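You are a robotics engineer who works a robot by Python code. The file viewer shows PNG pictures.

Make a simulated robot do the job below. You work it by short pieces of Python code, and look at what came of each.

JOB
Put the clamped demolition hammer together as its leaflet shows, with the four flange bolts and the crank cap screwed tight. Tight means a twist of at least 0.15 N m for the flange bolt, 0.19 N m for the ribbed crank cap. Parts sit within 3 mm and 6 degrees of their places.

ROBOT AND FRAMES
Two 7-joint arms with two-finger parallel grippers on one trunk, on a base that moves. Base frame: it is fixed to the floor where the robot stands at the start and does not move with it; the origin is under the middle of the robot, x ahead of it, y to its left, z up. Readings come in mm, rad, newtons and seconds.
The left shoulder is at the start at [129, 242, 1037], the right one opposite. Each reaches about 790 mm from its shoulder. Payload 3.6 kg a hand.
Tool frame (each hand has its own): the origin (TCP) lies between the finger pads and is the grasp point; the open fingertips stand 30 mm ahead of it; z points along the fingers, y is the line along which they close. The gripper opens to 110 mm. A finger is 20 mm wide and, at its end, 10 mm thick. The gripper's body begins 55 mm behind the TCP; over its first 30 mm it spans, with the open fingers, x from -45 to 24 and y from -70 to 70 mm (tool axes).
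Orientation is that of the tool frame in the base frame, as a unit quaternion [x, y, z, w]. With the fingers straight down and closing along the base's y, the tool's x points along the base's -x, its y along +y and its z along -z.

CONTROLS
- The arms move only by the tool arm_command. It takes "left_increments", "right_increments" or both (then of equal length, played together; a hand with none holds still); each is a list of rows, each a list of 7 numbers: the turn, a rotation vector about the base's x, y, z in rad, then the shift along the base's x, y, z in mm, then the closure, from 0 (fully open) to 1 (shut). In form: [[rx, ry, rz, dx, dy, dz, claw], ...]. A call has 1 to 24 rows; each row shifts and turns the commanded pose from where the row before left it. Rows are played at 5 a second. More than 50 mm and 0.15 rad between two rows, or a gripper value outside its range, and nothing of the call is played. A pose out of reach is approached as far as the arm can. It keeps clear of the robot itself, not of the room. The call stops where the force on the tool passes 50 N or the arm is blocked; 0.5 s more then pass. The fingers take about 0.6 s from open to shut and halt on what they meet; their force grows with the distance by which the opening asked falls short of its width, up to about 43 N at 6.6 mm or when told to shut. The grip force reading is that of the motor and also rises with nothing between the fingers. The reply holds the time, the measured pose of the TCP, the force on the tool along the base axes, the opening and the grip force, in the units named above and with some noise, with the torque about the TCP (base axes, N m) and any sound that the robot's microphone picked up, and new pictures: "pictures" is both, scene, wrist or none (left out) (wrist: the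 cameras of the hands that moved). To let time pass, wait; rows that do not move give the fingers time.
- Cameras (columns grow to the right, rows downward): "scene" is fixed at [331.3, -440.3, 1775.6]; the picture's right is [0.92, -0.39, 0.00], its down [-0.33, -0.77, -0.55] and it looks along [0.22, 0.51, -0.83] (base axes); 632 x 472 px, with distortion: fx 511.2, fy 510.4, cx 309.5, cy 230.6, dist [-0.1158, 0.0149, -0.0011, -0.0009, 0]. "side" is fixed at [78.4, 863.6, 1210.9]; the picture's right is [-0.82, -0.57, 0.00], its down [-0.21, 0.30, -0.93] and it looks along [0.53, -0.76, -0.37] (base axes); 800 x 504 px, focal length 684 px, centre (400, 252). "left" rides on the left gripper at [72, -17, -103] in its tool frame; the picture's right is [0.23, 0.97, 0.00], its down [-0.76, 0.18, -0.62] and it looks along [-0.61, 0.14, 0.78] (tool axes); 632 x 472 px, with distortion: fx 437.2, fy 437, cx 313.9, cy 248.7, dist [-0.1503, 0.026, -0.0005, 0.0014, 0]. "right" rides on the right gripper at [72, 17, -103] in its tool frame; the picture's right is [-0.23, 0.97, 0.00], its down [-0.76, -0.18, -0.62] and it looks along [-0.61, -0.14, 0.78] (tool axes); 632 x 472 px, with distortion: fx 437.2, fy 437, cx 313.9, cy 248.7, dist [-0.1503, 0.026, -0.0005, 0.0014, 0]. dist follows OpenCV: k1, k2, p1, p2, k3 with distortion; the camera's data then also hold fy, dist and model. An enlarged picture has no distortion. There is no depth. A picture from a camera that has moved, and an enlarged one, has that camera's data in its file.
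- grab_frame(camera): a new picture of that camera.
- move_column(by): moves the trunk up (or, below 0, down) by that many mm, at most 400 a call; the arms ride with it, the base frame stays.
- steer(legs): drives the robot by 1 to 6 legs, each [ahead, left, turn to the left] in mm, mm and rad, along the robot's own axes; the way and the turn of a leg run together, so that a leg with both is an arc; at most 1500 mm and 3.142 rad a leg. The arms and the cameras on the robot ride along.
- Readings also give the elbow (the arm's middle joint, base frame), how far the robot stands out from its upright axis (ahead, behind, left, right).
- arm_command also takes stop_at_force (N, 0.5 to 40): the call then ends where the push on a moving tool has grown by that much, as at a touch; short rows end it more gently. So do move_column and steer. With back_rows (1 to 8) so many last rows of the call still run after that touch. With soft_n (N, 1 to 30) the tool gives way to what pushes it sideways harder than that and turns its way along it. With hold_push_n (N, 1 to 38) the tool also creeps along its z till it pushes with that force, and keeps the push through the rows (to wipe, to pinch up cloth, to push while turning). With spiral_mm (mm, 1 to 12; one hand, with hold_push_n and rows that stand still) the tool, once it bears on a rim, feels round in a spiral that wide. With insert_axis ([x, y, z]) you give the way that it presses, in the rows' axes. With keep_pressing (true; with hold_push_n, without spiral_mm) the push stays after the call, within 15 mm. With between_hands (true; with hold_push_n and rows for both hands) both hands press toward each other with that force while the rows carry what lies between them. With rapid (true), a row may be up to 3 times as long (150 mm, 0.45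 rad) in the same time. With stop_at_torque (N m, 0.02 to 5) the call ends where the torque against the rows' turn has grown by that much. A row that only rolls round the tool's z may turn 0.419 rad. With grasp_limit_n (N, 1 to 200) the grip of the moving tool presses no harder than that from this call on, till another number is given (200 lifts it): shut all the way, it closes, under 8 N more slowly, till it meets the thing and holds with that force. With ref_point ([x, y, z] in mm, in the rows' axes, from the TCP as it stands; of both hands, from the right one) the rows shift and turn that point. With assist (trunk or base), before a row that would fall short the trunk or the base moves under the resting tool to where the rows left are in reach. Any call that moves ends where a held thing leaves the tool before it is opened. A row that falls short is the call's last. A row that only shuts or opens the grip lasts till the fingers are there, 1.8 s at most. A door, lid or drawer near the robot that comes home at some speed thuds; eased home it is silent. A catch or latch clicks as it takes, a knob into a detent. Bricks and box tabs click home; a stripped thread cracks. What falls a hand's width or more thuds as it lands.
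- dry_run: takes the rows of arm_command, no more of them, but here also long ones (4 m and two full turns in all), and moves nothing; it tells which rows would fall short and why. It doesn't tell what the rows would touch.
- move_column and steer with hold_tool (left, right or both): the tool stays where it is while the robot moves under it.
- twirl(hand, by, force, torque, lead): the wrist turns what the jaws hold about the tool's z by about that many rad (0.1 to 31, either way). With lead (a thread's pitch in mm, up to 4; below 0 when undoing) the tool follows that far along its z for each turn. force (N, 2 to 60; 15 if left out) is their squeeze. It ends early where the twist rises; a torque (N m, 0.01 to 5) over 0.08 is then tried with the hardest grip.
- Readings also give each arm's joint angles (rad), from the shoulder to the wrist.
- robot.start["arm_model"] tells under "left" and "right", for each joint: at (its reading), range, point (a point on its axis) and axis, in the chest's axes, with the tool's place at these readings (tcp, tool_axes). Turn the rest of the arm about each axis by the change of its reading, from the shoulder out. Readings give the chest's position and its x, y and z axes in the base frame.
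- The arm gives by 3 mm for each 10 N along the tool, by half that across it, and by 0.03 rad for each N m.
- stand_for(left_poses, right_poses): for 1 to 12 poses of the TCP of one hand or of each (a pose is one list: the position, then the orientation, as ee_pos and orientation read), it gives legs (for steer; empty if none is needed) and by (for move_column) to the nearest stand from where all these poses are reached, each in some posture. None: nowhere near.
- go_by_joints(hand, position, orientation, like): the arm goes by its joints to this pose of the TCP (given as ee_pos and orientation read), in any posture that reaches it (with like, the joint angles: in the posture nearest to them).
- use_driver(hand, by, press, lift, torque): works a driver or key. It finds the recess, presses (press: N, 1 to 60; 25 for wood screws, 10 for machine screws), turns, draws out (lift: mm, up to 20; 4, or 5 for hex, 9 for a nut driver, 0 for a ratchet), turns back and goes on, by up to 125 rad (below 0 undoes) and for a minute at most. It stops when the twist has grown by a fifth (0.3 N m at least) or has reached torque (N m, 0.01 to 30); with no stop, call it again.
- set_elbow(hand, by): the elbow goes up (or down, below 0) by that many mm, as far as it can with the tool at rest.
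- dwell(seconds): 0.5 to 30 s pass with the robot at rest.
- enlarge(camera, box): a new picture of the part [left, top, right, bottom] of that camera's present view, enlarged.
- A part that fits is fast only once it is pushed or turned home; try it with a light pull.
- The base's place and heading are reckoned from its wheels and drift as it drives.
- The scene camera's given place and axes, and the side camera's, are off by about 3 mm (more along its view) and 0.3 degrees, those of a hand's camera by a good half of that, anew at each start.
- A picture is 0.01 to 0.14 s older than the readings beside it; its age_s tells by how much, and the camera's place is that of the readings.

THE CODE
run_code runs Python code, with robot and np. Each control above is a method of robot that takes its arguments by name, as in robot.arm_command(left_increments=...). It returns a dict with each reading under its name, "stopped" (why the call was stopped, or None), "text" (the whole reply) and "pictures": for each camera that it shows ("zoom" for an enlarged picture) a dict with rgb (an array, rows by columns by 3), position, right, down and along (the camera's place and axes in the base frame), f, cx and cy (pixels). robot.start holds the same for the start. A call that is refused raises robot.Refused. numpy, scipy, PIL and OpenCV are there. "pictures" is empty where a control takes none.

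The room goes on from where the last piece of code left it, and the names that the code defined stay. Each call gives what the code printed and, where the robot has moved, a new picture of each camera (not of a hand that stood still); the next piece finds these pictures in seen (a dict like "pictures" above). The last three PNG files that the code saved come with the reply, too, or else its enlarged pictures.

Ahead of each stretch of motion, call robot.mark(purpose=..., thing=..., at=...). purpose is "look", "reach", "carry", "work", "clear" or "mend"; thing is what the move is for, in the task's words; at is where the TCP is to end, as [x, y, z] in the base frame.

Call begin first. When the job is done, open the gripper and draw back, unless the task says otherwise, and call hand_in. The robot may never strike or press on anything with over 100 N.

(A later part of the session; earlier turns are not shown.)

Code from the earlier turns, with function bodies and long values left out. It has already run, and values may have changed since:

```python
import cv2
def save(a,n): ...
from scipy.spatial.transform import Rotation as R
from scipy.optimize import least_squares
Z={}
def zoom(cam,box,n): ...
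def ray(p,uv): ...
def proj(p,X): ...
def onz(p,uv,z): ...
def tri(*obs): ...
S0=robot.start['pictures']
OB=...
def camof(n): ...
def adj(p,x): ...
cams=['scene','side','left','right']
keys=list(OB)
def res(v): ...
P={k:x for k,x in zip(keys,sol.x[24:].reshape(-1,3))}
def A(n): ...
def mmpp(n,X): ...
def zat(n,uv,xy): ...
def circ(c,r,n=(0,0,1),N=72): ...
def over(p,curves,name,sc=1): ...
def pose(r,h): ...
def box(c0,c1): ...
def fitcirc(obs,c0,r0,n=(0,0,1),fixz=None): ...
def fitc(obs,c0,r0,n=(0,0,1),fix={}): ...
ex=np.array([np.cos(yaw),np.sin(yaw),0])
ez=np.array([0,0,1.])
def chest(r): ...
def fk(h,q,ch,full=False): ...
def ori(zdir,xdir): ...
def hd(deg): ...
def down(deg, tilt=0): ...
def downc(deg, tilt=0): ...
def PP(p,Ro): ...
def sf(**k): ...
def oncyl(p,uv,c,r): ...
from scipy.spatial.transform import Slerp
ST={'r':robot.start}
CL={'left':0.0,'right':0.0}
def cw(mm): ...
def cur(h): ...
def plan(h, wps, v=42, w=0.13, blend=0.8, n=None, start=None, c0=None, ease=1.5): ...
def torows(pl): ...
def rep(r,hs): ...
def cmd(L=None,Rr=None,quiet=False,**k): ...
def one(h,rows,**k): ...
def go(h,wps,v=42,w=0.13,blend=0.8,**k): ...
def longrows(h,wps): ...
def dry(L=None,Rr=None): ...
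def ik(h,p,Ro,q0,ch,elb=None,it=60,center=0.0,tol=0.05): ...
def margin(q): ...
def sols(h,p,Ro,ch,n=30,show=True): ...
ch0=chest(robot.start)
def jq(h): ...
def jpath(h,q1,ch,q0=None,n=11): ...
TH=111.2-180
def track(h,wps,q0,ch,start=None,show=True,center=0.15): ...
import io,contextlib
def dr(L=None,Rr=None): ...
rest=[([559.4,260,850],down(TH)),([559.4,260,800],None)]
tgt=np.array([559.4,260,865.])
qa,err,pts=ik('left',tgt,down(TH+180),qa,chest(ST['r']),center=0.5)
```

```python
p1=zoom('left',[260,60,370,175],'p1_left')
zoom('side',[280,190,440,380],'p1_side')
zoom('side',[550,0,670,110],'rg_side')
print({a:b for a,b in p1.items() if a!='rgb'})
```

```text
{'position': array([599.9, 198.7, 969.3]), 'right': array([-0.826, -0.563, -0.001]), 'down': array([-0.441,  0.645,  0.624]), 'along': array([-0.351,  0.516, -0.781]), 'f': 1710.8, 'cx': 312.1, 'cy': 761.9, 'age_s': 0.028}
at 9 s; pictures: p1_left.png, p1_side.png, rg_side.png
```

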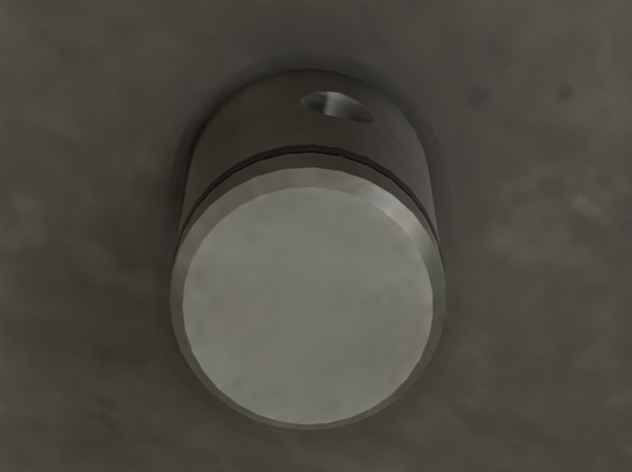

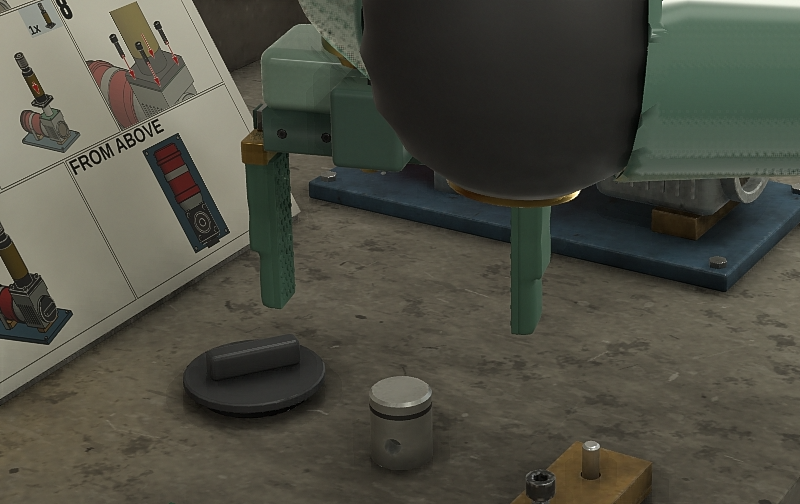

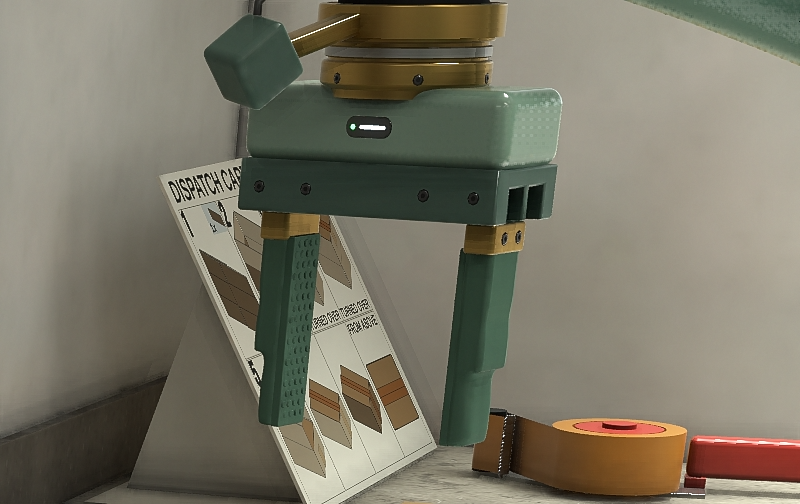

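```python
f=fitc([(p1,[(183,305),(433,305),(308,187),(305,424),(220,220),(398,222),(218,388),(394,390)])],[559.4,260,792.2],13.5,fix={2:792.2}); print(f)
for uv in[(338,107),(302,101),(374,117)]: print(oncyl(p1,uv,f[0],15.1))
def fingers(p,Ro,op,z0=3):
    return [p+Ro.apply(box((-10,op/2,z0),(10,op/2+10,30))),p+Ro.apply(box((-10,-op/2-10,z0),(10,-op/2,30)))]
p,Ro=cur('left')
zoom('side',[290,265,430,325],'t_side'); over(A('t_side'),fingers(p,Ro,110),'o1')
zoom('left',[80,90,200,210],'t_left'); over(Z['t_left'],fingers(p,Ro,110),'o2')
zoom('left',[430,160,550,280],'t_left'); over(Z['t_left'],fingers(p,Ro,110),'o3')
```

```text
(array([556.46 , 263.703, 792.2  ,  13.683]), np.float64(0.5161173182935223))
(array([561.934, 249.63 , 769.954]), np.float64(-68.74545203332202))
(array([565.544, 251.641, 769.013]), np.float64(-53.01616337548609))
(array([557.532, 248.641, 768.286]), np.float64(-85.92568095642169))
at 9 s; pictures: o2.png, t_left.png, o3.png
```

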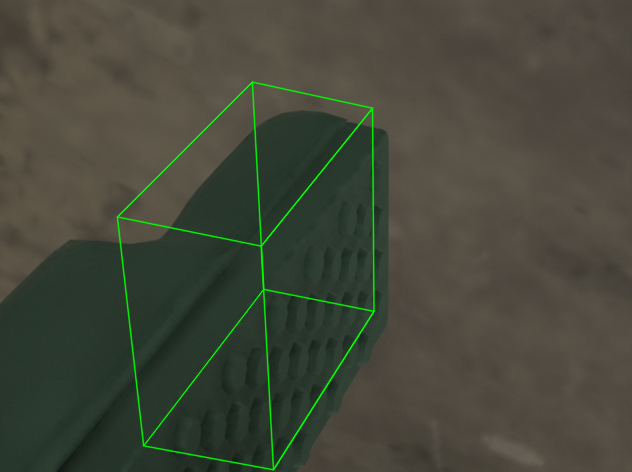

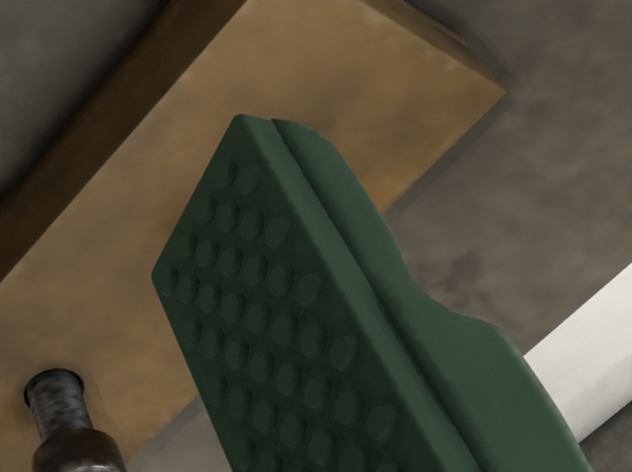

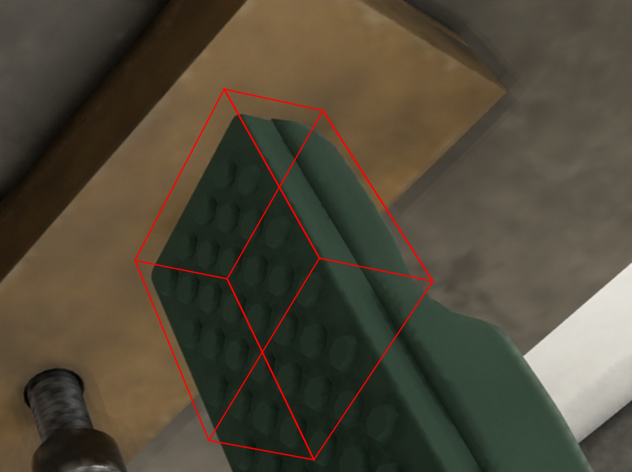

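View /workdir/runs/start0/o1.png

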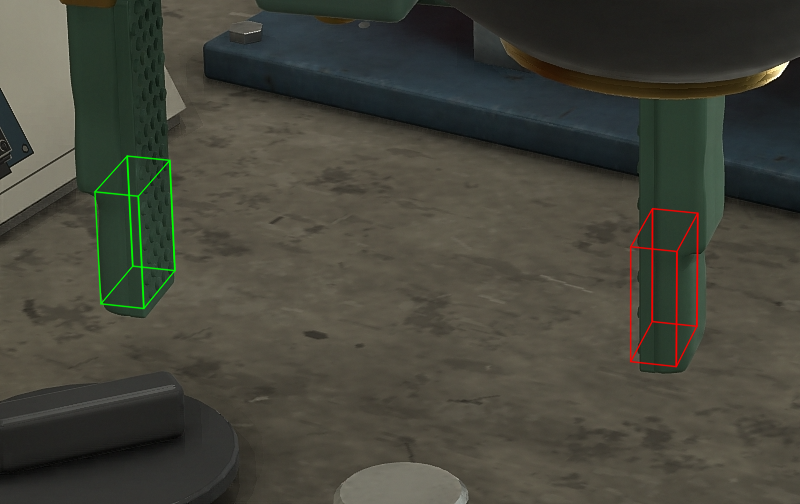

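```python
zoom('scene',[245,150,325,215],'t_scene'); over(A('t_scene'),fingers(p,Ro,110),'o1')
zoom('right',[150,160,260,270],'t1_right'); pr,Rr_=cur('right'); over(Z['t1_right'],fingers(pr,Rr_,70),'o2')
zoom('right',[380,110,490,220],'t2_right'); over(Z['t2_right'],fingers(pr,Rr_,70),'o3')
import os
for n in ['t_scene','t1_right','t2_right']: os.remove(n+'.png')
```

```text
at 9 s; pictures: o1.png, o2.png, o3.png
```

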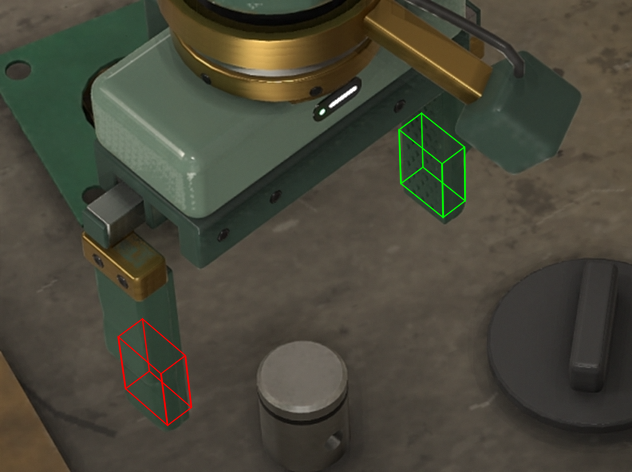

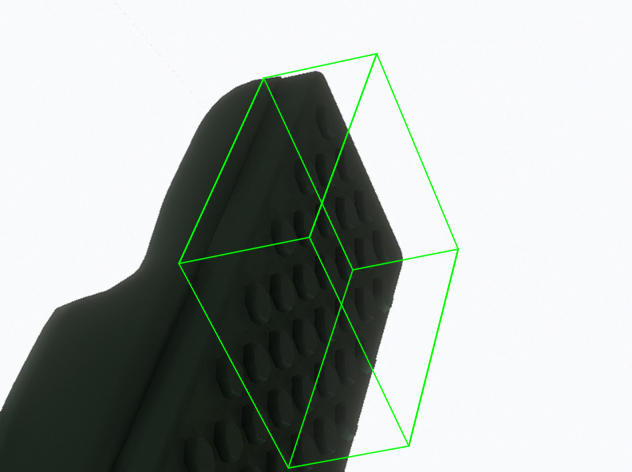

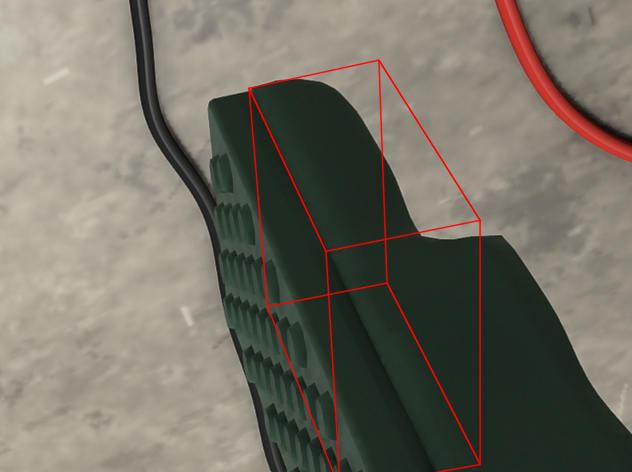

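```python
TP={}  # picture name -> (hand, tcp pos, tcp rot) at the time
for n in Z:
    if n in('h_right','p_right','k_right'): TP[n]=('right',*pose(robot.start,'right'))
    if n in('g_left',): TP[n]=('left',*pose(robot.start,'left'))
def zq(cam,box,n):
    r=robot.enlarge(camera=cam,box=[int(b) for b in box]); Z[n]=r['pictures']['zoom']
    if cam in('left','right'): TP[n]=(cam,*cur(cam))
    return Z[n]
zq('left',[80,90,200,210],'t1_left'); zq('left',[430,160,550,280],'t2_left')
for n in('t1_right','t2_right'): TP[n]=('right',*cur('right'))
TP['p1_left']=('left',*cur('left'))
Z['raw_left']=seen['left']; TP['raw_left']=('left',*cur('left')); Z['raw_right']=seen['right']; TP['raw_right']=('right',*cur('right'))
Z['raw0_left']=S0['left']; TP['raw0_left']=('left',*pose(robot.start,'left')); Z['raw0_right']=S0['right']; TP['raw0_right']=('right',*pose(robot.start,'right'))
def crop(n,c,hw=14,k=10):
    im=Z[n]['rgb']; u,v=c; return cv2.resize(cv2.getRectSubPix(im,(2*hw+1,2*hw+1),(float(u),float(v))),None,fx=k,fy=k,interpolation=cv2.INTER_CUBIC)
SL=[(39,300),(181,327),(501,374),(600,384)]; SR=[(27,386),(125,376),(444,331),(589,305)]
def mont(tiles,nc):
    rows=[np.hstack(tiles[i:i+nc]) for i in range(0,len(tiles),nc)]; return np.vstack(rows)
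def crs(t):
    t=np.clip(t.astype(float)*2.2,0,255).astype(np.uint8); h=t.shape[0]//2; cv2.drawMarker(t,(h,h),(255,0,0),cv2.MARKER_CROSS,15,1); return t
save(mont([crs(crop('raw0_left',c,20,5)) for c in SL]+[crs(crop('raw0_right',c,20,5)) for c in SR],4),'o1.png')
for n,(h,p,Ro) in TP.items(): print(n,Ro.inv().apply(np.array(Z[n]['position'])-p),Ro.inv().apply(Z[n]['along']))
```

```text
h_right [  73.1     15.895 -102.632] [-0.606 -0.14   0.783]
p_right [  73.1     15.895 -102.632] [-0.606 -0.14   0.783]
g_left [  72.564  -17.845 -103.4  ] [-0.606  0.143  0.783]
k_right [  73.1     15.895 -102.632] [-0.606 -0.14   0.783]
t1_left [  71.406  -15.433 -103.7  ] [-0.608  0.14   0.781]
t2_left [  71.406  -15.433 -103.7  ] [-0.608  0.14   0.781]
t1_right [  72.949   14.552 -104.502] [-0.606 -0.145  0.782]
t2_right [  72.949   14.552 -104.502] [-0.606 -0.145  0.782]
p1_left [  71.406  -15.433 -103.7  ] [-0.608  0.14   0.781]
raw_left [  71.406  -15.433 -103.7  ] [-0.608  0.14   0.781]
raw_right [  72.949   14.552 -104.502] [-0.606 -0.145  0.782]
raw0_left [  72.564  -17.845 -103.4  ] [-0.606  0.143  0.783]
raw0_right [  73.1     15.895 -102.632] [-0.606 -0.14   0.783]
at 9 s; pictures: o1.png
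```

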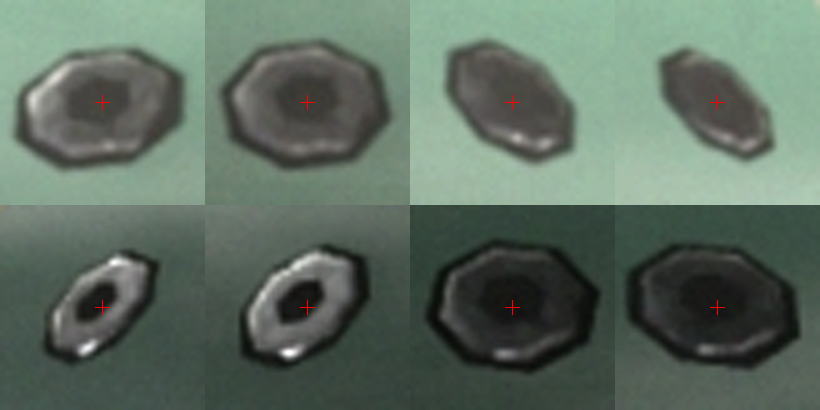

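```python
for i in range(5):
    r=robot.grab_frame(camera='left'); p=r['pictures']['left']; print(p['position'],np.array(p['along']).tolist(),r.get('left_ee_pos'),r.get('t'))
print(r['text'])
for i in range(4):
    r=robot.dwell(seconds=0.5); print(r['t'],r['left_ee_pos'],r['left_orientation'],r['left_joint angles'],r['chest position'],r['right_ee_pos'],r['robot x, y, heading'])
    p=robot.grab_frame(camera='left')['pictures']['left']; print(p['position'],np.array(p['along']).tolist())
```

```text
[599.9 198.7 969.3] [-0.3506, 0.5162, -0.7815] None None
[599.9 198.7 969.3] [-0.3506, 0.5162, -0.7815] None None
[599.9 198.7 969.3] [-0.3506, 0.5162, -0.7815] None None
[599.9 198.7 969.3] [-0.3506, 0.5162, -0.7815] None None
[599.9 198.7 969.3] [-0.3506, 0.5162, -0.7815] None None
taken
9.9 [559.8, 259.8, 865.4] [0.825, -0.565, 0.0, 0.0] [2.011, 0.871, -1.682, 1.747, -2.089, 1.873, -0.925] [111.6, 0.1, 1041.7] [503.0, -403.3, 1051.0] [0.5, -3.2, -0.003]
[600.  198.8 969.1] [-0.351, 0.5161, -0.7814]
10.4 [559.8, 259.8, 865.4] [0.825, -0.565, 0.0, 0.0] [2.011, 0.871, -1.682, 1.747, -2.089, 1.873, -0.925] [111.6, 0.1, 1041.6] [503.0, -403.3, 1051.0] [0.5, -3.2, -0.003]
[600.  198.8 969.1] [-0.351, 0.5161, -0.7813]
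10.9 [559.8, 259.8, 865.4] [0.825, -0.565, 0.0, 0.0] [2.011, 0.871, -1.682, 1.747, -2.089, 1.873, -0.925] [111.6, 0.1, 1041.6] [503.0, -403.3, 1051.0] [0.5, -3.2, -0.003]
[600.  198.8 969.1] [-0.351, 0.5161, -0.7814]
11.4 [559.8, 259.8, 865.4] [0.825, -0.565, 0.0, 0.0] [2.011, 0.871, -1.682, 1.747, -2.089, 1.873, -0.925] [111.6, 0.1, 1041.6] [503.0, -403.3, 1051.0] [0.5, -3.2, -0.003]
[600.  198.8 969.1] [-0.351, 0.5161, -0.7814]
at 11 s; pictures: scene, side
```

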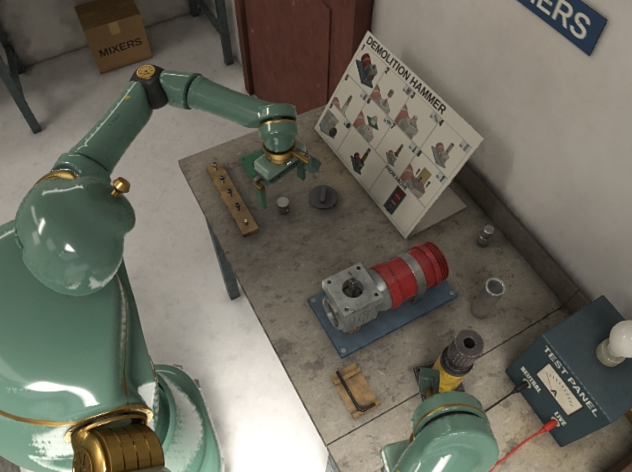

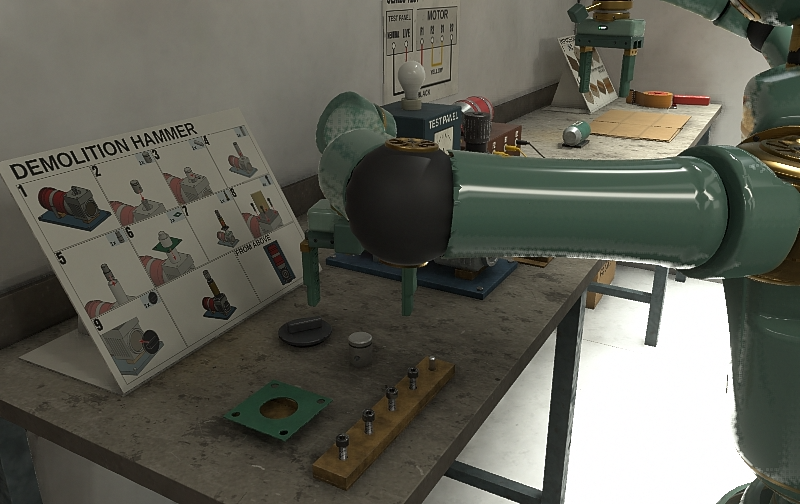

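```python
NOM={}
for h,sg in(('left',-1),('right',1)):
    p0,R0=pose(robot.start,h); c=S0[h]
    M=R.from_matrix(np.stack([R0.inv().apply(c[k]) for k in('right','down','along')],1)).as_matrix()
    NOM[h]={'position':np.array([72,17*sg,-103.]),'right':M[:,0],'down':M[:,1],'along':M[:,2]}
def toolcam(n,x):
    q=dict(Z[n]); q.update(NOM[camof(n)]); return adj(q,x)
def worldcam(n,x,e=np.zeros(6)):
    q=toolcam(n,x); h,p,Ro=TP[n]; Rw=R.from_rotvec(e[3:])*Ro
    q['position']=p+e[:3]+Rw.apply(q['position'])
    for k in('right','down','along'): q[k]=Rw.apply(q[k])
    return q
FO=[('t1_left',(1,-1,110),(388,131)),('t1_left',(-1,-1,110),(388,325)),('t2_left',(1,1,110),(238,114)),('t2_left',(-1,1,110),(151,276)),
    ('t1_right',(1,-1,70),(321,71)),('t1_right',(-1,-1,70),(403,257)),('t2_right',(1,1,70),(209,100)),('p_right',(1,1,110),(30,277)),('p_right',(-1,1,110),(31,429)),('k_right',(1,-1,110),(198,73)),('k_right',(-1,-1,110),(257,181))]
SO=[('raw0_left',0,(38.6,299.6)),('raw0_left',1,(181,326.4)),('raw0_left',2,(500.6,373)),('raw0_left',3,(599.8,383.2)),
    ('raw0_right',0,(25.8,385)),('raw0_right',1,(123.8,375)),('raw0_right',2,(443.8,329.8)),('raw0_right',3,(588.4,303.8))]
pL0,RL0=pose(robot.start,'left'); pL1,RL1=cur('left')
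def nearcorner(n,p,Ro,uv):
    cs=np.array([[sx*10,sy*yy,30] for sx in(1,-1) for sy in(1,-1) for yy in(55,65)],float); u=proj(A(n),p+Ro.apply(cs)); i=np.argmin(np.linalg.norm(u-uv,axis=1)); return cs[i]
XO=[]
for n,pi,ov,real in [('t_side',1,(144,308),(146,316)),('t_side',1,(631,362),(637,370)),('t_scene',1,(168,425),(170,428)),('t_scene',1,(444,217),(446,222)),('f_side',0,(289,468),(287,477)),('f_side',0,(542,381),(541,388)),('f_side',0,(621,389),(622,396))]:
    XO.append((n,pi,nearcorner(n,*[(pL0,RL0),(pL1,RL1)][pi],ov),real))
OB['piston_top'].append(('p1_left',tuple(proj(p1,f[0][:3])))) if len(OB['piston_top'])==3 else None
OB['g3'].append(('raw_left',(150.5,252))); OB['g4'].append(('raw_left',(252,293))); OB['b1'].append(('raw_left',(433,286)))
pidx={'g_left':0,'p1_left':1,'raw_left':1,'h_right':2,'p_right':2,'k_right':2}
def res2(v):
    C={c:v[6*i:6*i+6] for i,c in enumerate(cams)}; E=v[24:42].reshape(3,6); s=v[42:46]; g=v[46:49]; X=v[49:].reshape(-1,3); r=[]; cache={}
    def cam(n):
        if n not in cache: cache[n]=worldcam(n,C[camof(n)],E[pidx[n]]) if n in pidx else adj(Z[n],C[camof(n)])
        return cache[n]
    for k,x in zip(keys,X):
        for n,uv in OB[k]: r+=list((proj(cam(n),x)-uv)/(0.6 if n.startswith('raw') else 1.0))
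    for n,(sx,sy,op),uv in FO: r+=list((proj(toolcam(n,C[camof(n)]),[sx*g[0],sy*(op/2+g[1]),g[2]])-uv)/2.5)
    for n,i,uv in SO: r+=list((proj(toolcam(n,C[camof(n)]),[s[0],[-s[1],-s[2],s[2],s[1]][i],s[3]])-uv)/0.5)
    for n,pi,c,uv in XO:
        p,Ro=[(pL0,RL0),(pL1,RL1)][pi]; e=E[pi]; r+=list((proj(cam(n),p+e[:3]+(R.from_rotvec(e[3:])*Ro).apply(c))-uv)/2.5)
    for c in cams:
        sg=(2.5,0.004) if c in('scene','side') else (2,0.003)
        r+=list(C[c][:3]/sg[0])+list(C[c][3:]/sg[1])
    for e in E: r+=list(e[:3]/1.0)+list(e[3:]/0.002)
    r+=list((g-[9.6,0.5,29.6])/0.3)
    return np.array(r)
v0=np.r_[np.zeros(42),15,48,28,-63,9.6,.5,29.6,np.array([P[k] for k in keys]).ravel()]
sol=least_squares(res2,v0,loss='soft_l1',x_scale='jac',max_nfev=60)
v=sol.x; CB={c:v[6*i:6*i+6] for i,c in enumerate(cams)}
for c in cams: print(c,CB[c][:3],np.degrees(CB[c][3:]))
print(v[24:42].reshape(3,6),v[42:49],np.sqrt(np.mean(sol.fun**2)),np.abs(sol.fun).max())
P2={k:x for k,x in zip(keys,v[49:].reshape(-1,3))}
for k in P2: print(k,P2[k],P2[k]-P[k])
```

```text
scene [-1.607  0.504 -4.22 ] [ 0.246 -0.041  0.098]
side [-0.054  0.872  0.724] [-0.026 -0.123 -0.038]
left [ 0.757 -0.549 -1.95 ] [ 0.104  0.082 -0.105]
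right [ 0.867  1.124 -1.274] [ 0.054 -0.096  0.11 ]
[[ 0.34  -0.1   -0.38  -0.001  0.001  0.001]
 [-0.413 -0.176  0.285 -0.     0.001  0.001]
 [ 0.297  0.062  0.33   0.001 -0.001 -0.002]] [ 23.123  46.137  25.295 -63.993   9.669   0.748  29.565] 0.5581054014730715 3.125732223222758
NL [546.418 -26.636 894.51 ] [-0.391  2.062  2.045]
NR [552.135 -92.441 894.669] [-0.406  2.211  2.011]
FL [612.154 -20.871 894.555] [-0.599  2.019  2.176]
FR [617.948 -86.54  894.47 ] [-0.626  2.188  2.144]
eye [577.34  -57.02  916.523] [-0.51   2.108  2.026]
cNL [536.153 -18.125 894.257] [-0.355  2.039  2.029]
cNR [ 543.497 -103.035  894.385] [-0.383  2.237  1.982]
cFL [621.216 -10.511 894.245] [-0.629  2.     2.208]
cFR [628.281 -95.592 894.444] [-0.663  2.215  2.163]
piston_top [558.904 261.603 794.982] [-0.462  1.597  2.77 ]
pin_top [460.102 247.301 790.884] [-0.018  1.574  2.476]
b1 [456.083 294.974 798.923] [0.135 1.397 2.324]
b2 [451.69  342.928 798.662] [-0.022  1.357  2.569]
b3 [447.536 391.156 798.901] [0.016 1.223 2.611]
b4 [443.133 438.987 799.345] [0.03  1.089 2.657]
g1 [519.983 442.673 774.156] [-0.252  1.092  2.944]
g2 [585.948 448.687 774.588] [-0.487  1.045  3.073]
g3 [591.798 382.56  774.873] [-0.385  1.184  2.906]
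g4 [525.764 376.849 774.838] [-0.23   1.358  2.924]
rack1 [481.856 225.276 775.028] [-0.06   1.619  2.538]
cyl_top [ 852.537 -159.188  873.98 ] [-1.465  2.489  2.657]
bar_top [ 687.055 -264.249  987.886] [-1.031  2.54   1.893]
key6 [ 510.82  -208.609  779.769] [-0.157  2.713  2.232]
key_tip [ 506.65  -161.715  776.885] [-0.13   2.592  2.259]
key_short [ 547.331 -250.607  775.958] [-0.276  2.875  2.303]
bh1 [ 661.067 -225.398  773.283] [-0.73   2.791  2.671]
bh2 [ 646.783 -289.607  773.018] [-0.69   2.999  2.641]
kb1 [ 491.024 -160.902  762.778] [-0.063  2.629  2.276]
at 11 s; pictures: none, as the robot has not moved
```

```python
CA=CB; P=P2; TZ=759.7
hc=(P['NL']+P['NR']+P['FL']+P['FR'])/4; print(hc)
def W(n): return worldcam(n,CB[camof(n)]) if camof(n) in('left','right') else adj(Z[n],CB[camof(n)])
def T(n): return toolcam(n,CB[camof(n)])
def zoom(cam,box,n):
    p=zq(cam,box,n); save(p['rgb'],n+'.png'); return p
def zat3(cam,X,half,n,sv=True):
    # enlarged picture round a world point, half size in px
    if cam in('left','right'):
        Z['tmp_'+cam]=S0[cam]; TP['tmp_'+cam]=(cam,*cur(cam)); c=W('tmp_'+cam)
    else: c=adj(S0[cam],CB[cam])
    u,v=proj(c,X); Hh,Ww=S0[cam]['rgb'].shape[:2]; hw=half*Ww/Hh
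    u=np.clip(u,hw,Ww-hw); v=np.clip(v,half,Hh-half)
    (zoom if sv else zq)(cam,[u-hw,v-half,u+hw,v+half],n); return W(n)
ST['r']=robot.dwell(seconds=0.5) if False else ST['r']
print(fitc([(W('p1_left'),[(183,305),(433,305),(308,187),(305,424),(220,220),(398,222),(218,388),(394,390)])],[559.4,260,795],13.5,fix={2:795}))
robot.mark(purpose='reach',thing='piston',at=[558.7,261.7,803])
rows=torows(plan('left',[([558.7,261.7,803],None,cw(44))],v=22))
r=cmd(L=rows+[[0]*6+[1.0]])
```

```text
[582.164 -56.622 894.551]
(array([559.44 , 261.713, 795.   ,  13.527]), np.float64(0.5058358466109435))
left pos [560.3 261.  802. ] q [ 0.825 -0.565  0.     0.001] F [-0.9, 0.0, 0.2] T [0.0, -0.04, 0.02] open 28.7 grip 42.8 j [ 1.873  0.869 -1.695  1.737 -2.131  1.737 -0.862] elb [353.0, 459.9, 1030.2]
  t 13.8 stopped: None ["left joints allow a turn about the tool's z of: [2.269, -4.189]"]
at 14 s; pictures: scene, left, side
```

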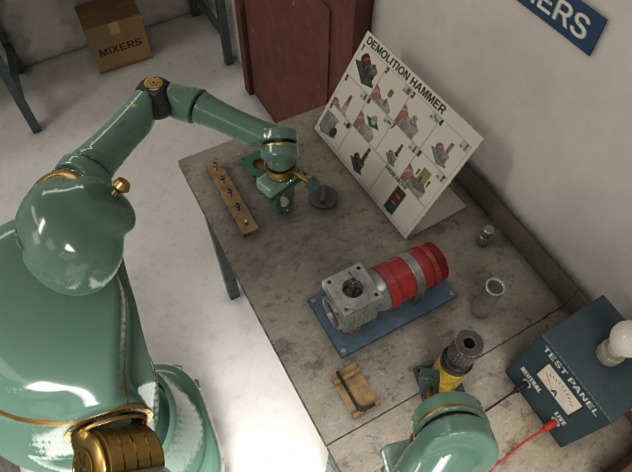

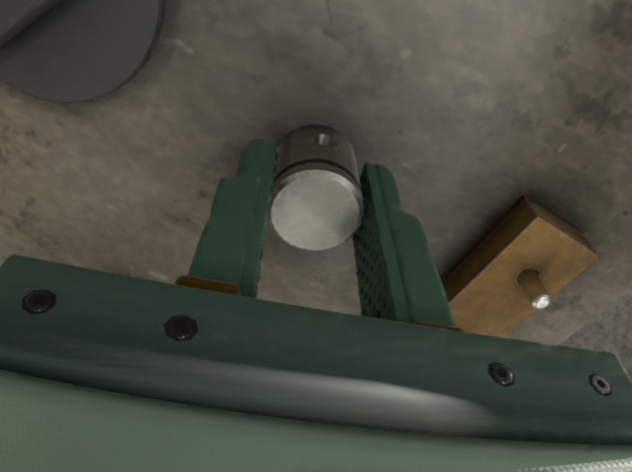

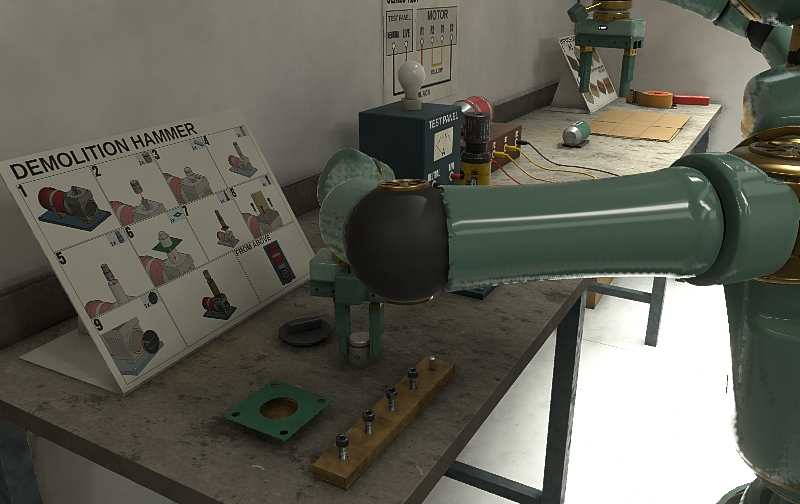

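```python
p,Ro=cur('left')
zat3('left',p+Ro.apply([0,0,22]),70,'p2_left')
zat3('side',p+Ro.apply([0,0,22]),35,'p2_side')
print(dr(L=[([560,255,880],None),([582,-56,981],down(185)),([582,-56,948],None)]))
```

```text
every row is in reach
at 14 s; pictures: scene, side, p2_left.png, p2_side.png
```

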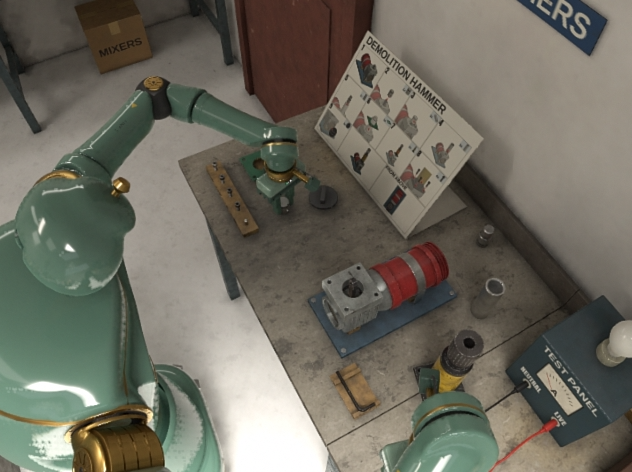

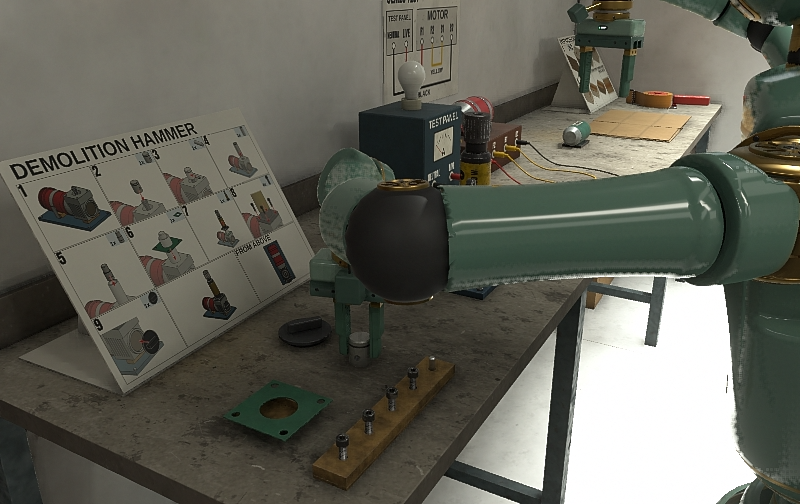

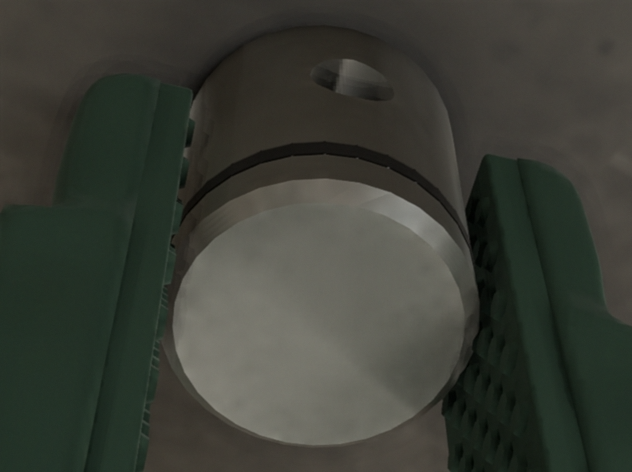

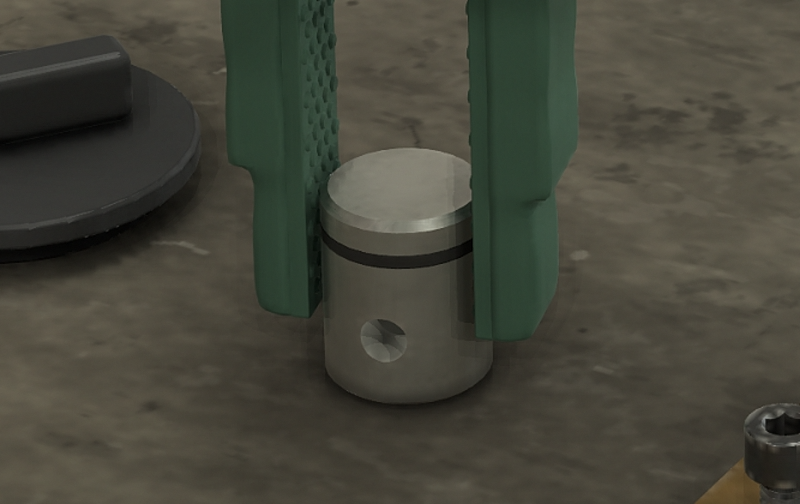

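```python
pts_=[(173,322),(465,324),(320,203),(318,445),(215,238),(424,238),(212,408),(425,407)]
f=fitc([(T('p2_left'),pts_)],[0,0,7],13.5,fix={3:13.5}); print(f)
print(fitc([(T('p2_left'),pts_)],[0,0,7],13.5,fix={2:7}))
print([oncyl(T('p2_left'),uv,f[0],15) for uv in[(352,79),(310,72),(394,94)]])
print([oncyl(W('p2_side'),uv,tri((W('p2_side'),(402,184)),(W('p2_left'),(319,323)))[0],15) for uv in[(383,340),(360,339),(406,342)]], tri((W('p2_side'),(402,184)),(W('p2_left'),(319,323))))
pis_t=f[0][:3].copy()
robot.mark(purpose='carry',thing='piston',at=[582.2,-56.6,948])
Rp=down(185.1)
tg=np.array([hc[0],hc[1],978])-Rp.apply([pis_t[0],pis_t[1],0])
r=go('left',[([560,255,885],None,None),([580,-20,1000],Rp,None),(tg+[0,0,18],None,None),(tg,None,None,0.5)])
```

```text
(array([-0.241,  0.041,  6.265, 13.5  ]), np.float64(0.5734473022476028))
(array([-0.724,  0.157,  7.   , 13.589]), np.float64(0.5734473022379409))
[(array([14.758, -0.133, 28.917]), np.float64(-0.6647431825868211)), (array([14.135, -4.241, 29.797]), np.float64(-16.586727510354667)), (array([14.133,  4.33 , 29.028]), np.float64(16.614195256892906))]
[(array([554.307, 274.743, 771.748]), np.float64(113.26404265623164)), (array([558.573, 275.871, 771.079]), np.float64(96.34971260695319)), (array([550.834, 272.654, 771.495]), np.float64(128.7910558788535))] (array([560.232, 260.963, 794.673]), array([0.064, 0.064]))
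left pos [566.2 163.6 926.4] q [ 0.929 -0.369 -0.003  0.   ] F [-0.5, -0.4, 0.0] T [0.0, -0.01, 0.02] open 0.4 grip 33.2 j [ 2.075  0.602 -1.583  1.642 -2.086  2.04  -0.393] elb [397.2, 392.5, 1087.5]
  t 15.8 stopped: stopped in row 8 (left hand): the held thing left the tool; the commanded pose is now the measured one ["left joints allow a turn about the tool's z of: [2.618, -3.84]", 'heard: thud', 'stopped in row 8 (left hand): the held thing left the tool; the commanded pose is now the measured one']
at 16 s; pictures: scene, left, side
```

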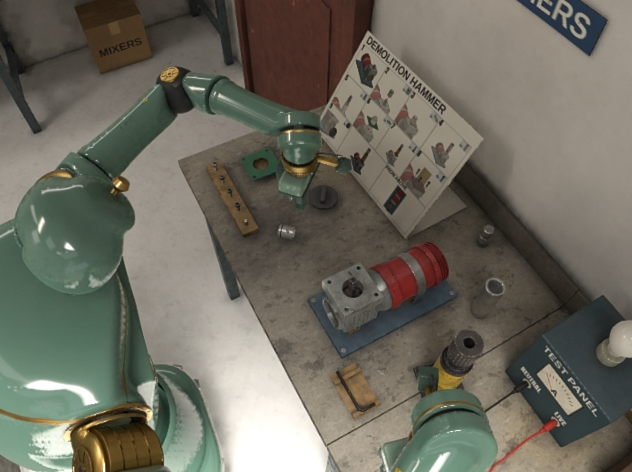

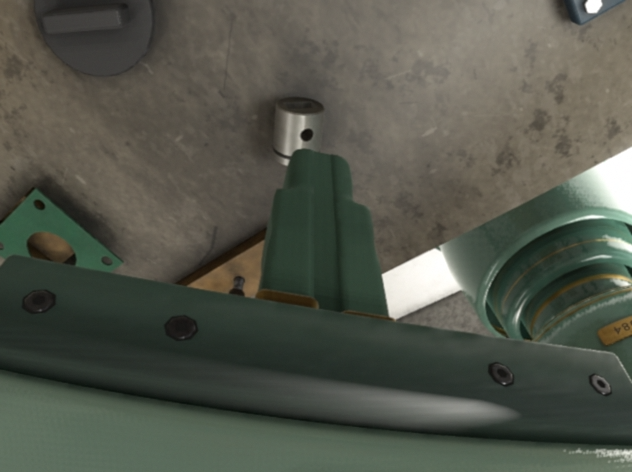

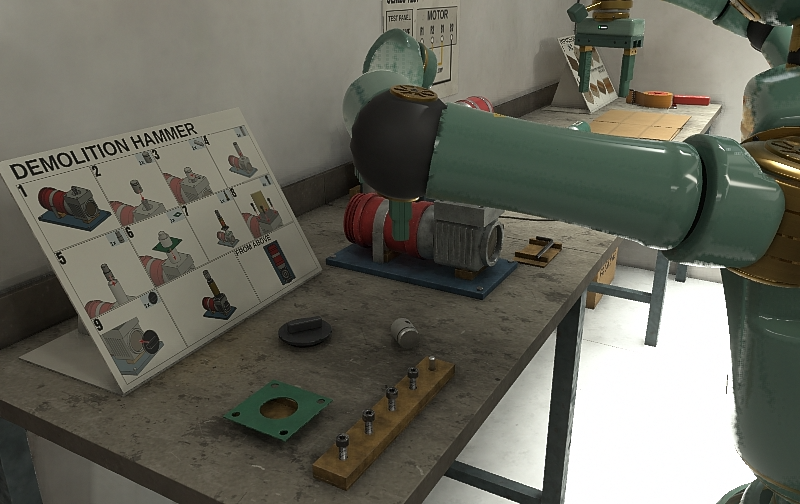

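```python
X=onz(adj(S0['scene'],CB['scene']),(287,231),775); print(X)
zat3('left',X,55,'q_left'); zat3('side',X,35,'q_side'); zat3('scene',X,30,'q_scene')
```

```text
[540.315 191.225 775.   ]
at 16 s; pictures: q_left.png, q_side.png, q_scene.png
```

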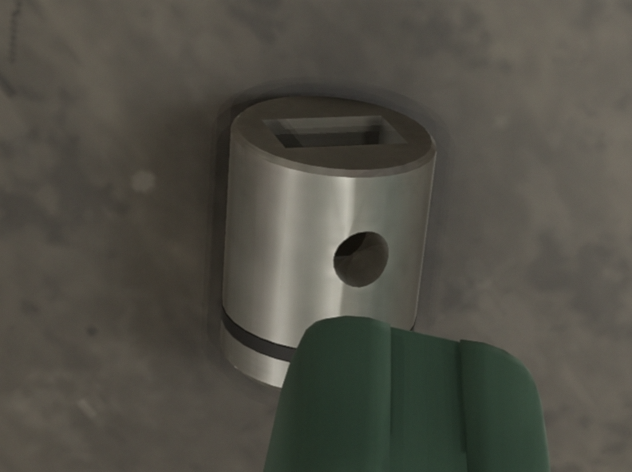

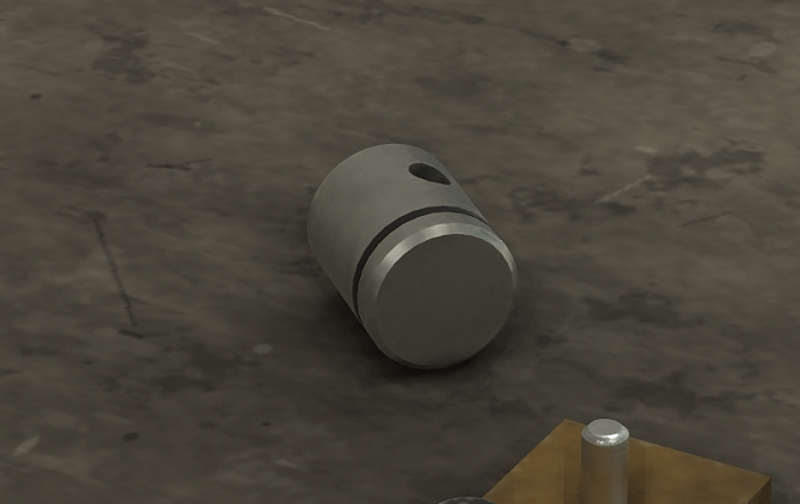

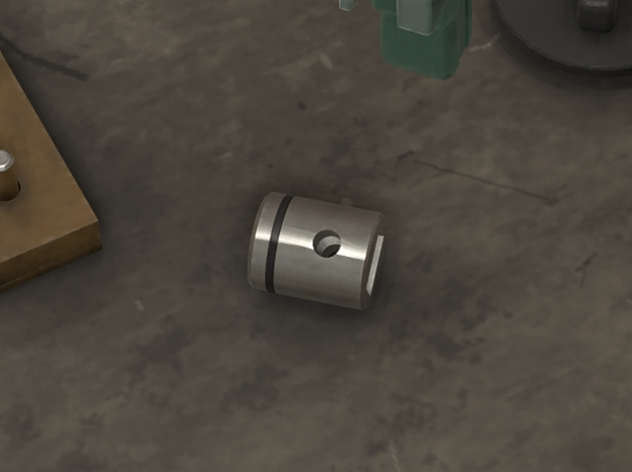

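```python
def cdist(p,curve,uvs):
    uv=proj(p,curve); a=uv[:-1]; d=uv[1:]-a; out=[]
    for q in uvs:
        t=np.clip(((q-a)*d).sum(1)/(d*d).sum(1),0,1); e=q-(a+t[:,None]*d); i=np.argmin((e*e).sum(1))
        out.append((d[i,0]*e[i,1]-d[i,1]*e[i,0])/np.linalg.norm(d[i]))
    return out
def pm(v):
    c=v[:3]; a=hd(v[3]); s=np.cross(ez,a); hdir=np.cos(np.radians(v[4]))*ez+np.sin(np.radians(v[4]))*s   # a: crown -> skirt
    return c,a,hdir
def rs(v):
    c,a,hdir=pm(v); hp=c+a*(17.5-12)+hdir*14.6
    r=cdist(W('q_side'),circ(c-17.5*a,13.5,a,361),[(376,305),(513,285),(455,234),(430,364),(400,255),(495,337)])
    r+=cdist(W('q_left'),circ(c+17.5*a,14.5,a,361),[(233,124),(300,97),(432,142),(345,169),(270,152),(390,108)])
    r+=list(proj(W('q_left'),hp)-(361,259))+list(proj(W('q_side'),hp)-(430,174))+list(proj(W('q_scene'),hp)-(327,243))
    return np.array(r)
s=least_squares(rs,[540,191,775,-30,-15]); print(s.x,s.fun.round(1))
pc,pa,ph=pm(s.x); print(pc,pa,ph)
for n in('q_left','q_side','q_scene'):
    over(W(n),[circ(pc-17.5*pa,13.5,pa),circ(pc+17.5*pa,15,pa),circ(pc+5.5*pa+14.6*ph,4.3,ph)],'o_'+n)
```

```text
[539.121 190.5   773.949 -34.562 -21.302] [ 1.2 -1.8  0.4  2.1 -1.6 -3.1  2.8  0.9 -3.1 -2.9 -5.5 -0.2  4.3 -6.  -5.2  1.4  3.  -2. ]
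[539.121 190.5   773.949] [ 0.824 -0.567  0.   ] [-0.206 -0.299  0.932]
at 16 s; pictures: o_q_left.png, o_q_side.png, o_q_scene.png
```

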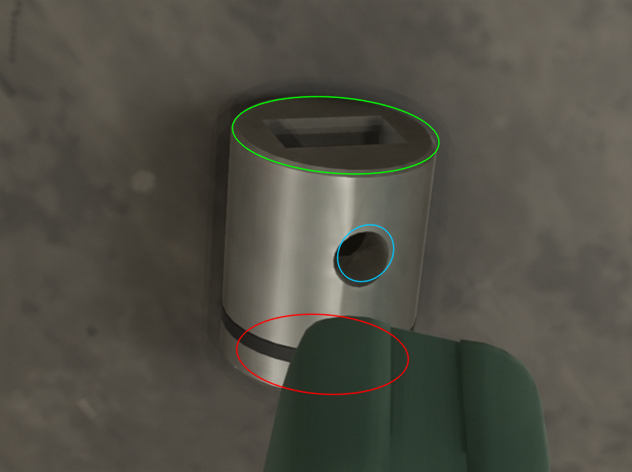

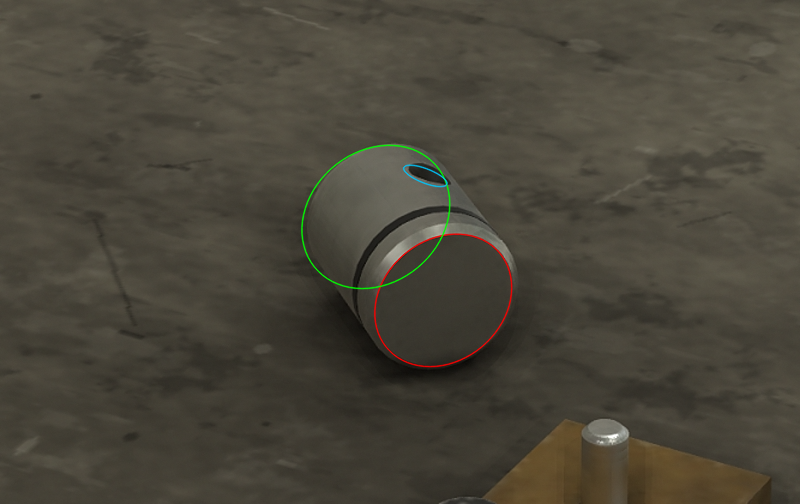

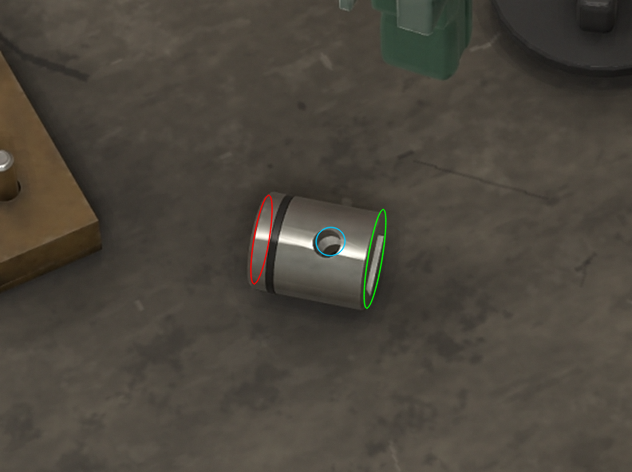

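```python
def frame(a,h):
    a=np.array(a,float); a/=np.linalg.norm(a); h=np.array(h,float); h=h-a*(h@a); h/=np.linalg.norm(h); return R.from_matrix(np.stack([h,np.cross(a,h),a],1))
ch=chest(ST['r'])
pc[2]=774.3
for t in (35,45):
    Rk=downc(-34.6,t)
    low=pc-4*pa-ez*10.5
    pk=low-Rk.apply([-10,0,30])
    M=frame(-ez,-ex)*frame(pa,ph).inv(); Rpl=M*Rk
    pis_c=Rk.inv().apply(pc-pk)
    ppl=np.array([hc[0],hc[1],916.5+5.5])-Rpl.apply(pis_c)
    print(t,pk,ppl,Rpl.apply([0,0,1]),Rpl.apply([1,0,0]),np.degrees((Rpl*Rk.inv()).magnitude()))
    zk=Rk.apply([0,0,1])
    mid=Slerp([0,1],R.concatenate([Rk,Rpl]))(0.5); print('mid z',mid.apply([0,0,1]))
    w=[(pk-zk*45,Rk,None),(pk,None,None),(pk+[0,0,60],None,None),(ppl+[0,20,50],Rpl,None),(ppl,None,None)]
    o=track('left',w,jq('left'),ch)
    for i in range(0,len(o),4): print('   ',o[i][0],o[i][2][3].round())
    print(dr(L=w))
```

```text
35 [528.405 197.889 794.11 ] [564.42  -65.43  935.016] [ 0.734  0.364 -0.574] [-0.514 -0.254 -0.819] 137.97338462860458
mid z [ 0.453  0.142 -0.88 ]
n 30 err 0.0 margin 0.10 maxstep 0.18 end [ 2.384 -0.301 -2.02   1.49  -2.449  1.94  -1.574] elb [ 388.  126. 1165.]
    [ 2.084  0.599 -1.601  1.632 -2.071  2.025 -0.395] [ 396.  395. 1090.]
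    [ 1.804  0.99  -1.467  2.136 -2.23   1.525  0.061] [ 323.  488. 1024.]
    [ 1.654  1.094 -1.454  2.241 -2.393  1.246  0.272] [ 293.  507. 1001.]
    [ 1.967  0.816 -1.618  2.158 -2.37   1.562 -0.075] [ 362.  451. 1055.]
    [ 2.212  0.488 -1.795  2.006 -2.309  1.716 -0.421] [ 403.  365. 1124.]
    [ 2.369  0.179 -1.902  1.828 -2.269  1.821 -0.831] [ 408.  272. 1174.]
    [ 2.463 -0.076 -1.961  1.658 -2.306  1.904 -1.289] [ 392.  193. 1197.]
    [ 2.416 -0.282 -2.012  1.508 -2.427  1.936 -1.583] [ 386.  131. 1174.]
every row is in reach
45 [524.186 200.8   792.084] [566.236 -64.533 940.142] [ 0.633  0.315 -0.707] [-0.634 -0.314 -0.707] 137.97338462860458
mid z [ 0.447 -0.032 -0.894]
n 31 err 0.0 margin 0.16 maxstep 0.20 end [ 2.357 -0.226 -1.937  1.452 -2.341  1.894 -1.662] elb [ 397.  147. 1163.]
    [ 2.084  0.599 -1.601  1.632 -2.071  2.025 -0.395] [ 396.  395. 1090.]
    [ 1.819  0.981 -1.456  2.127 -2.214  1.532  0.036] [ 325.  487. 1027.]
    [ 1.413  1.2   -1.412  2.303 -2.619  0.953  0.461] [255. 524. 977.]
    [ 1.727  1.02  -1.45   2.278 -2.45   1.312  0.076] [ 314.  494. 1010.]
    [ 2.043  0.711 -1.644  2.134 -2.36   1.551 -0.32 ] [ 380.  425. 1075.]
    [ 2.261  0.391 -1.781  1.936 -2.254  1.687 -0.734] [ 408.  336. 1141.]
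    [ 2.396  0.094 -1.862  1.712 -2.215  1.807 -1.218] [ 405.  245. 1183.]
    [ 2.451 -0.157 -1.914  1.5   -2.273  1.896 -1.693] [ 389.  167. 1192.]
every row is in reach
at 16 s; pictures: scene, side
```

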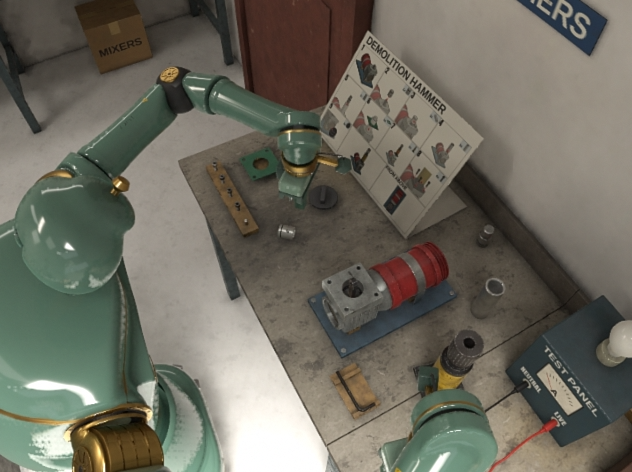

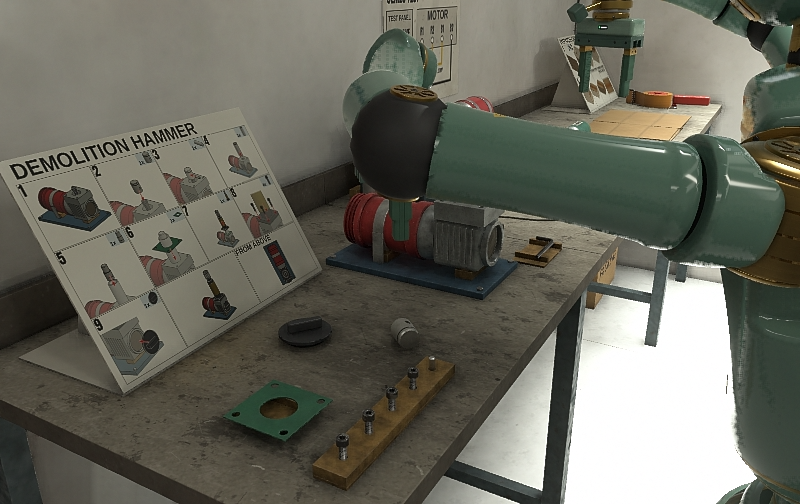

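```python
def fix(h,p,Ro=None,tol=0.5,n=2,c=None):
    # closes what is left between the reading and the aim
    for i in range(n):
        p0,R0=cur(h); d=np.array(p)-p0; rv=(Ro*R0.inv()).as_rotvec() if Ro is not None else np.zeros(3)
        if np.linalg.norm(d)<tol and np.linalg.norm(rv)<0.005: break
        one(h,[[*map(float,rv),*map(float,d),CL[h] if c is None else c]],quiet=True)
    rep(ST['r'],[h])
Rk=downc(-34.6,40); pk=pc-4*pa-ez*10.5-Rk.apply([-10,0,30])
robot.mark(purpose='mend',thing='piston',at=pk.tolist())
r=go('left',[(pk+[0,0,45],Rk,cw(52)),(pk,None,cw(48),0.5)])
print(pk)
p,Ro=cur('left'); zat3('left',pc,70,'q_left'); over(W('q_left'),[circ(pc-17.5*pa,13.5,pa),circ(pc+17.5*pa,15,pa),circ(pc+5.5*pa+14.6*ph,4.3,ph)],'q_left')
```

```text
left pos [525.  195.9 794.2] q [ 0.898 -0.279  0.325  0.1  ] F [1.3, -0.4, 0.7] T [-0.01, 0.02, -0.05] open 47.8 grip 0.1 j [ 1.386  1.121 -1.36   2.253 -2.587  1.094  0.367] elb [276.9, 509.1, 966.0]
  t 18.1 stopped: None ["left joints allow a turn about the tool's z of: [4.189, -3.316]"]
[526.259 199.37  793.209]
at 18 s; pictures: scene, left, side, q_left.png
```

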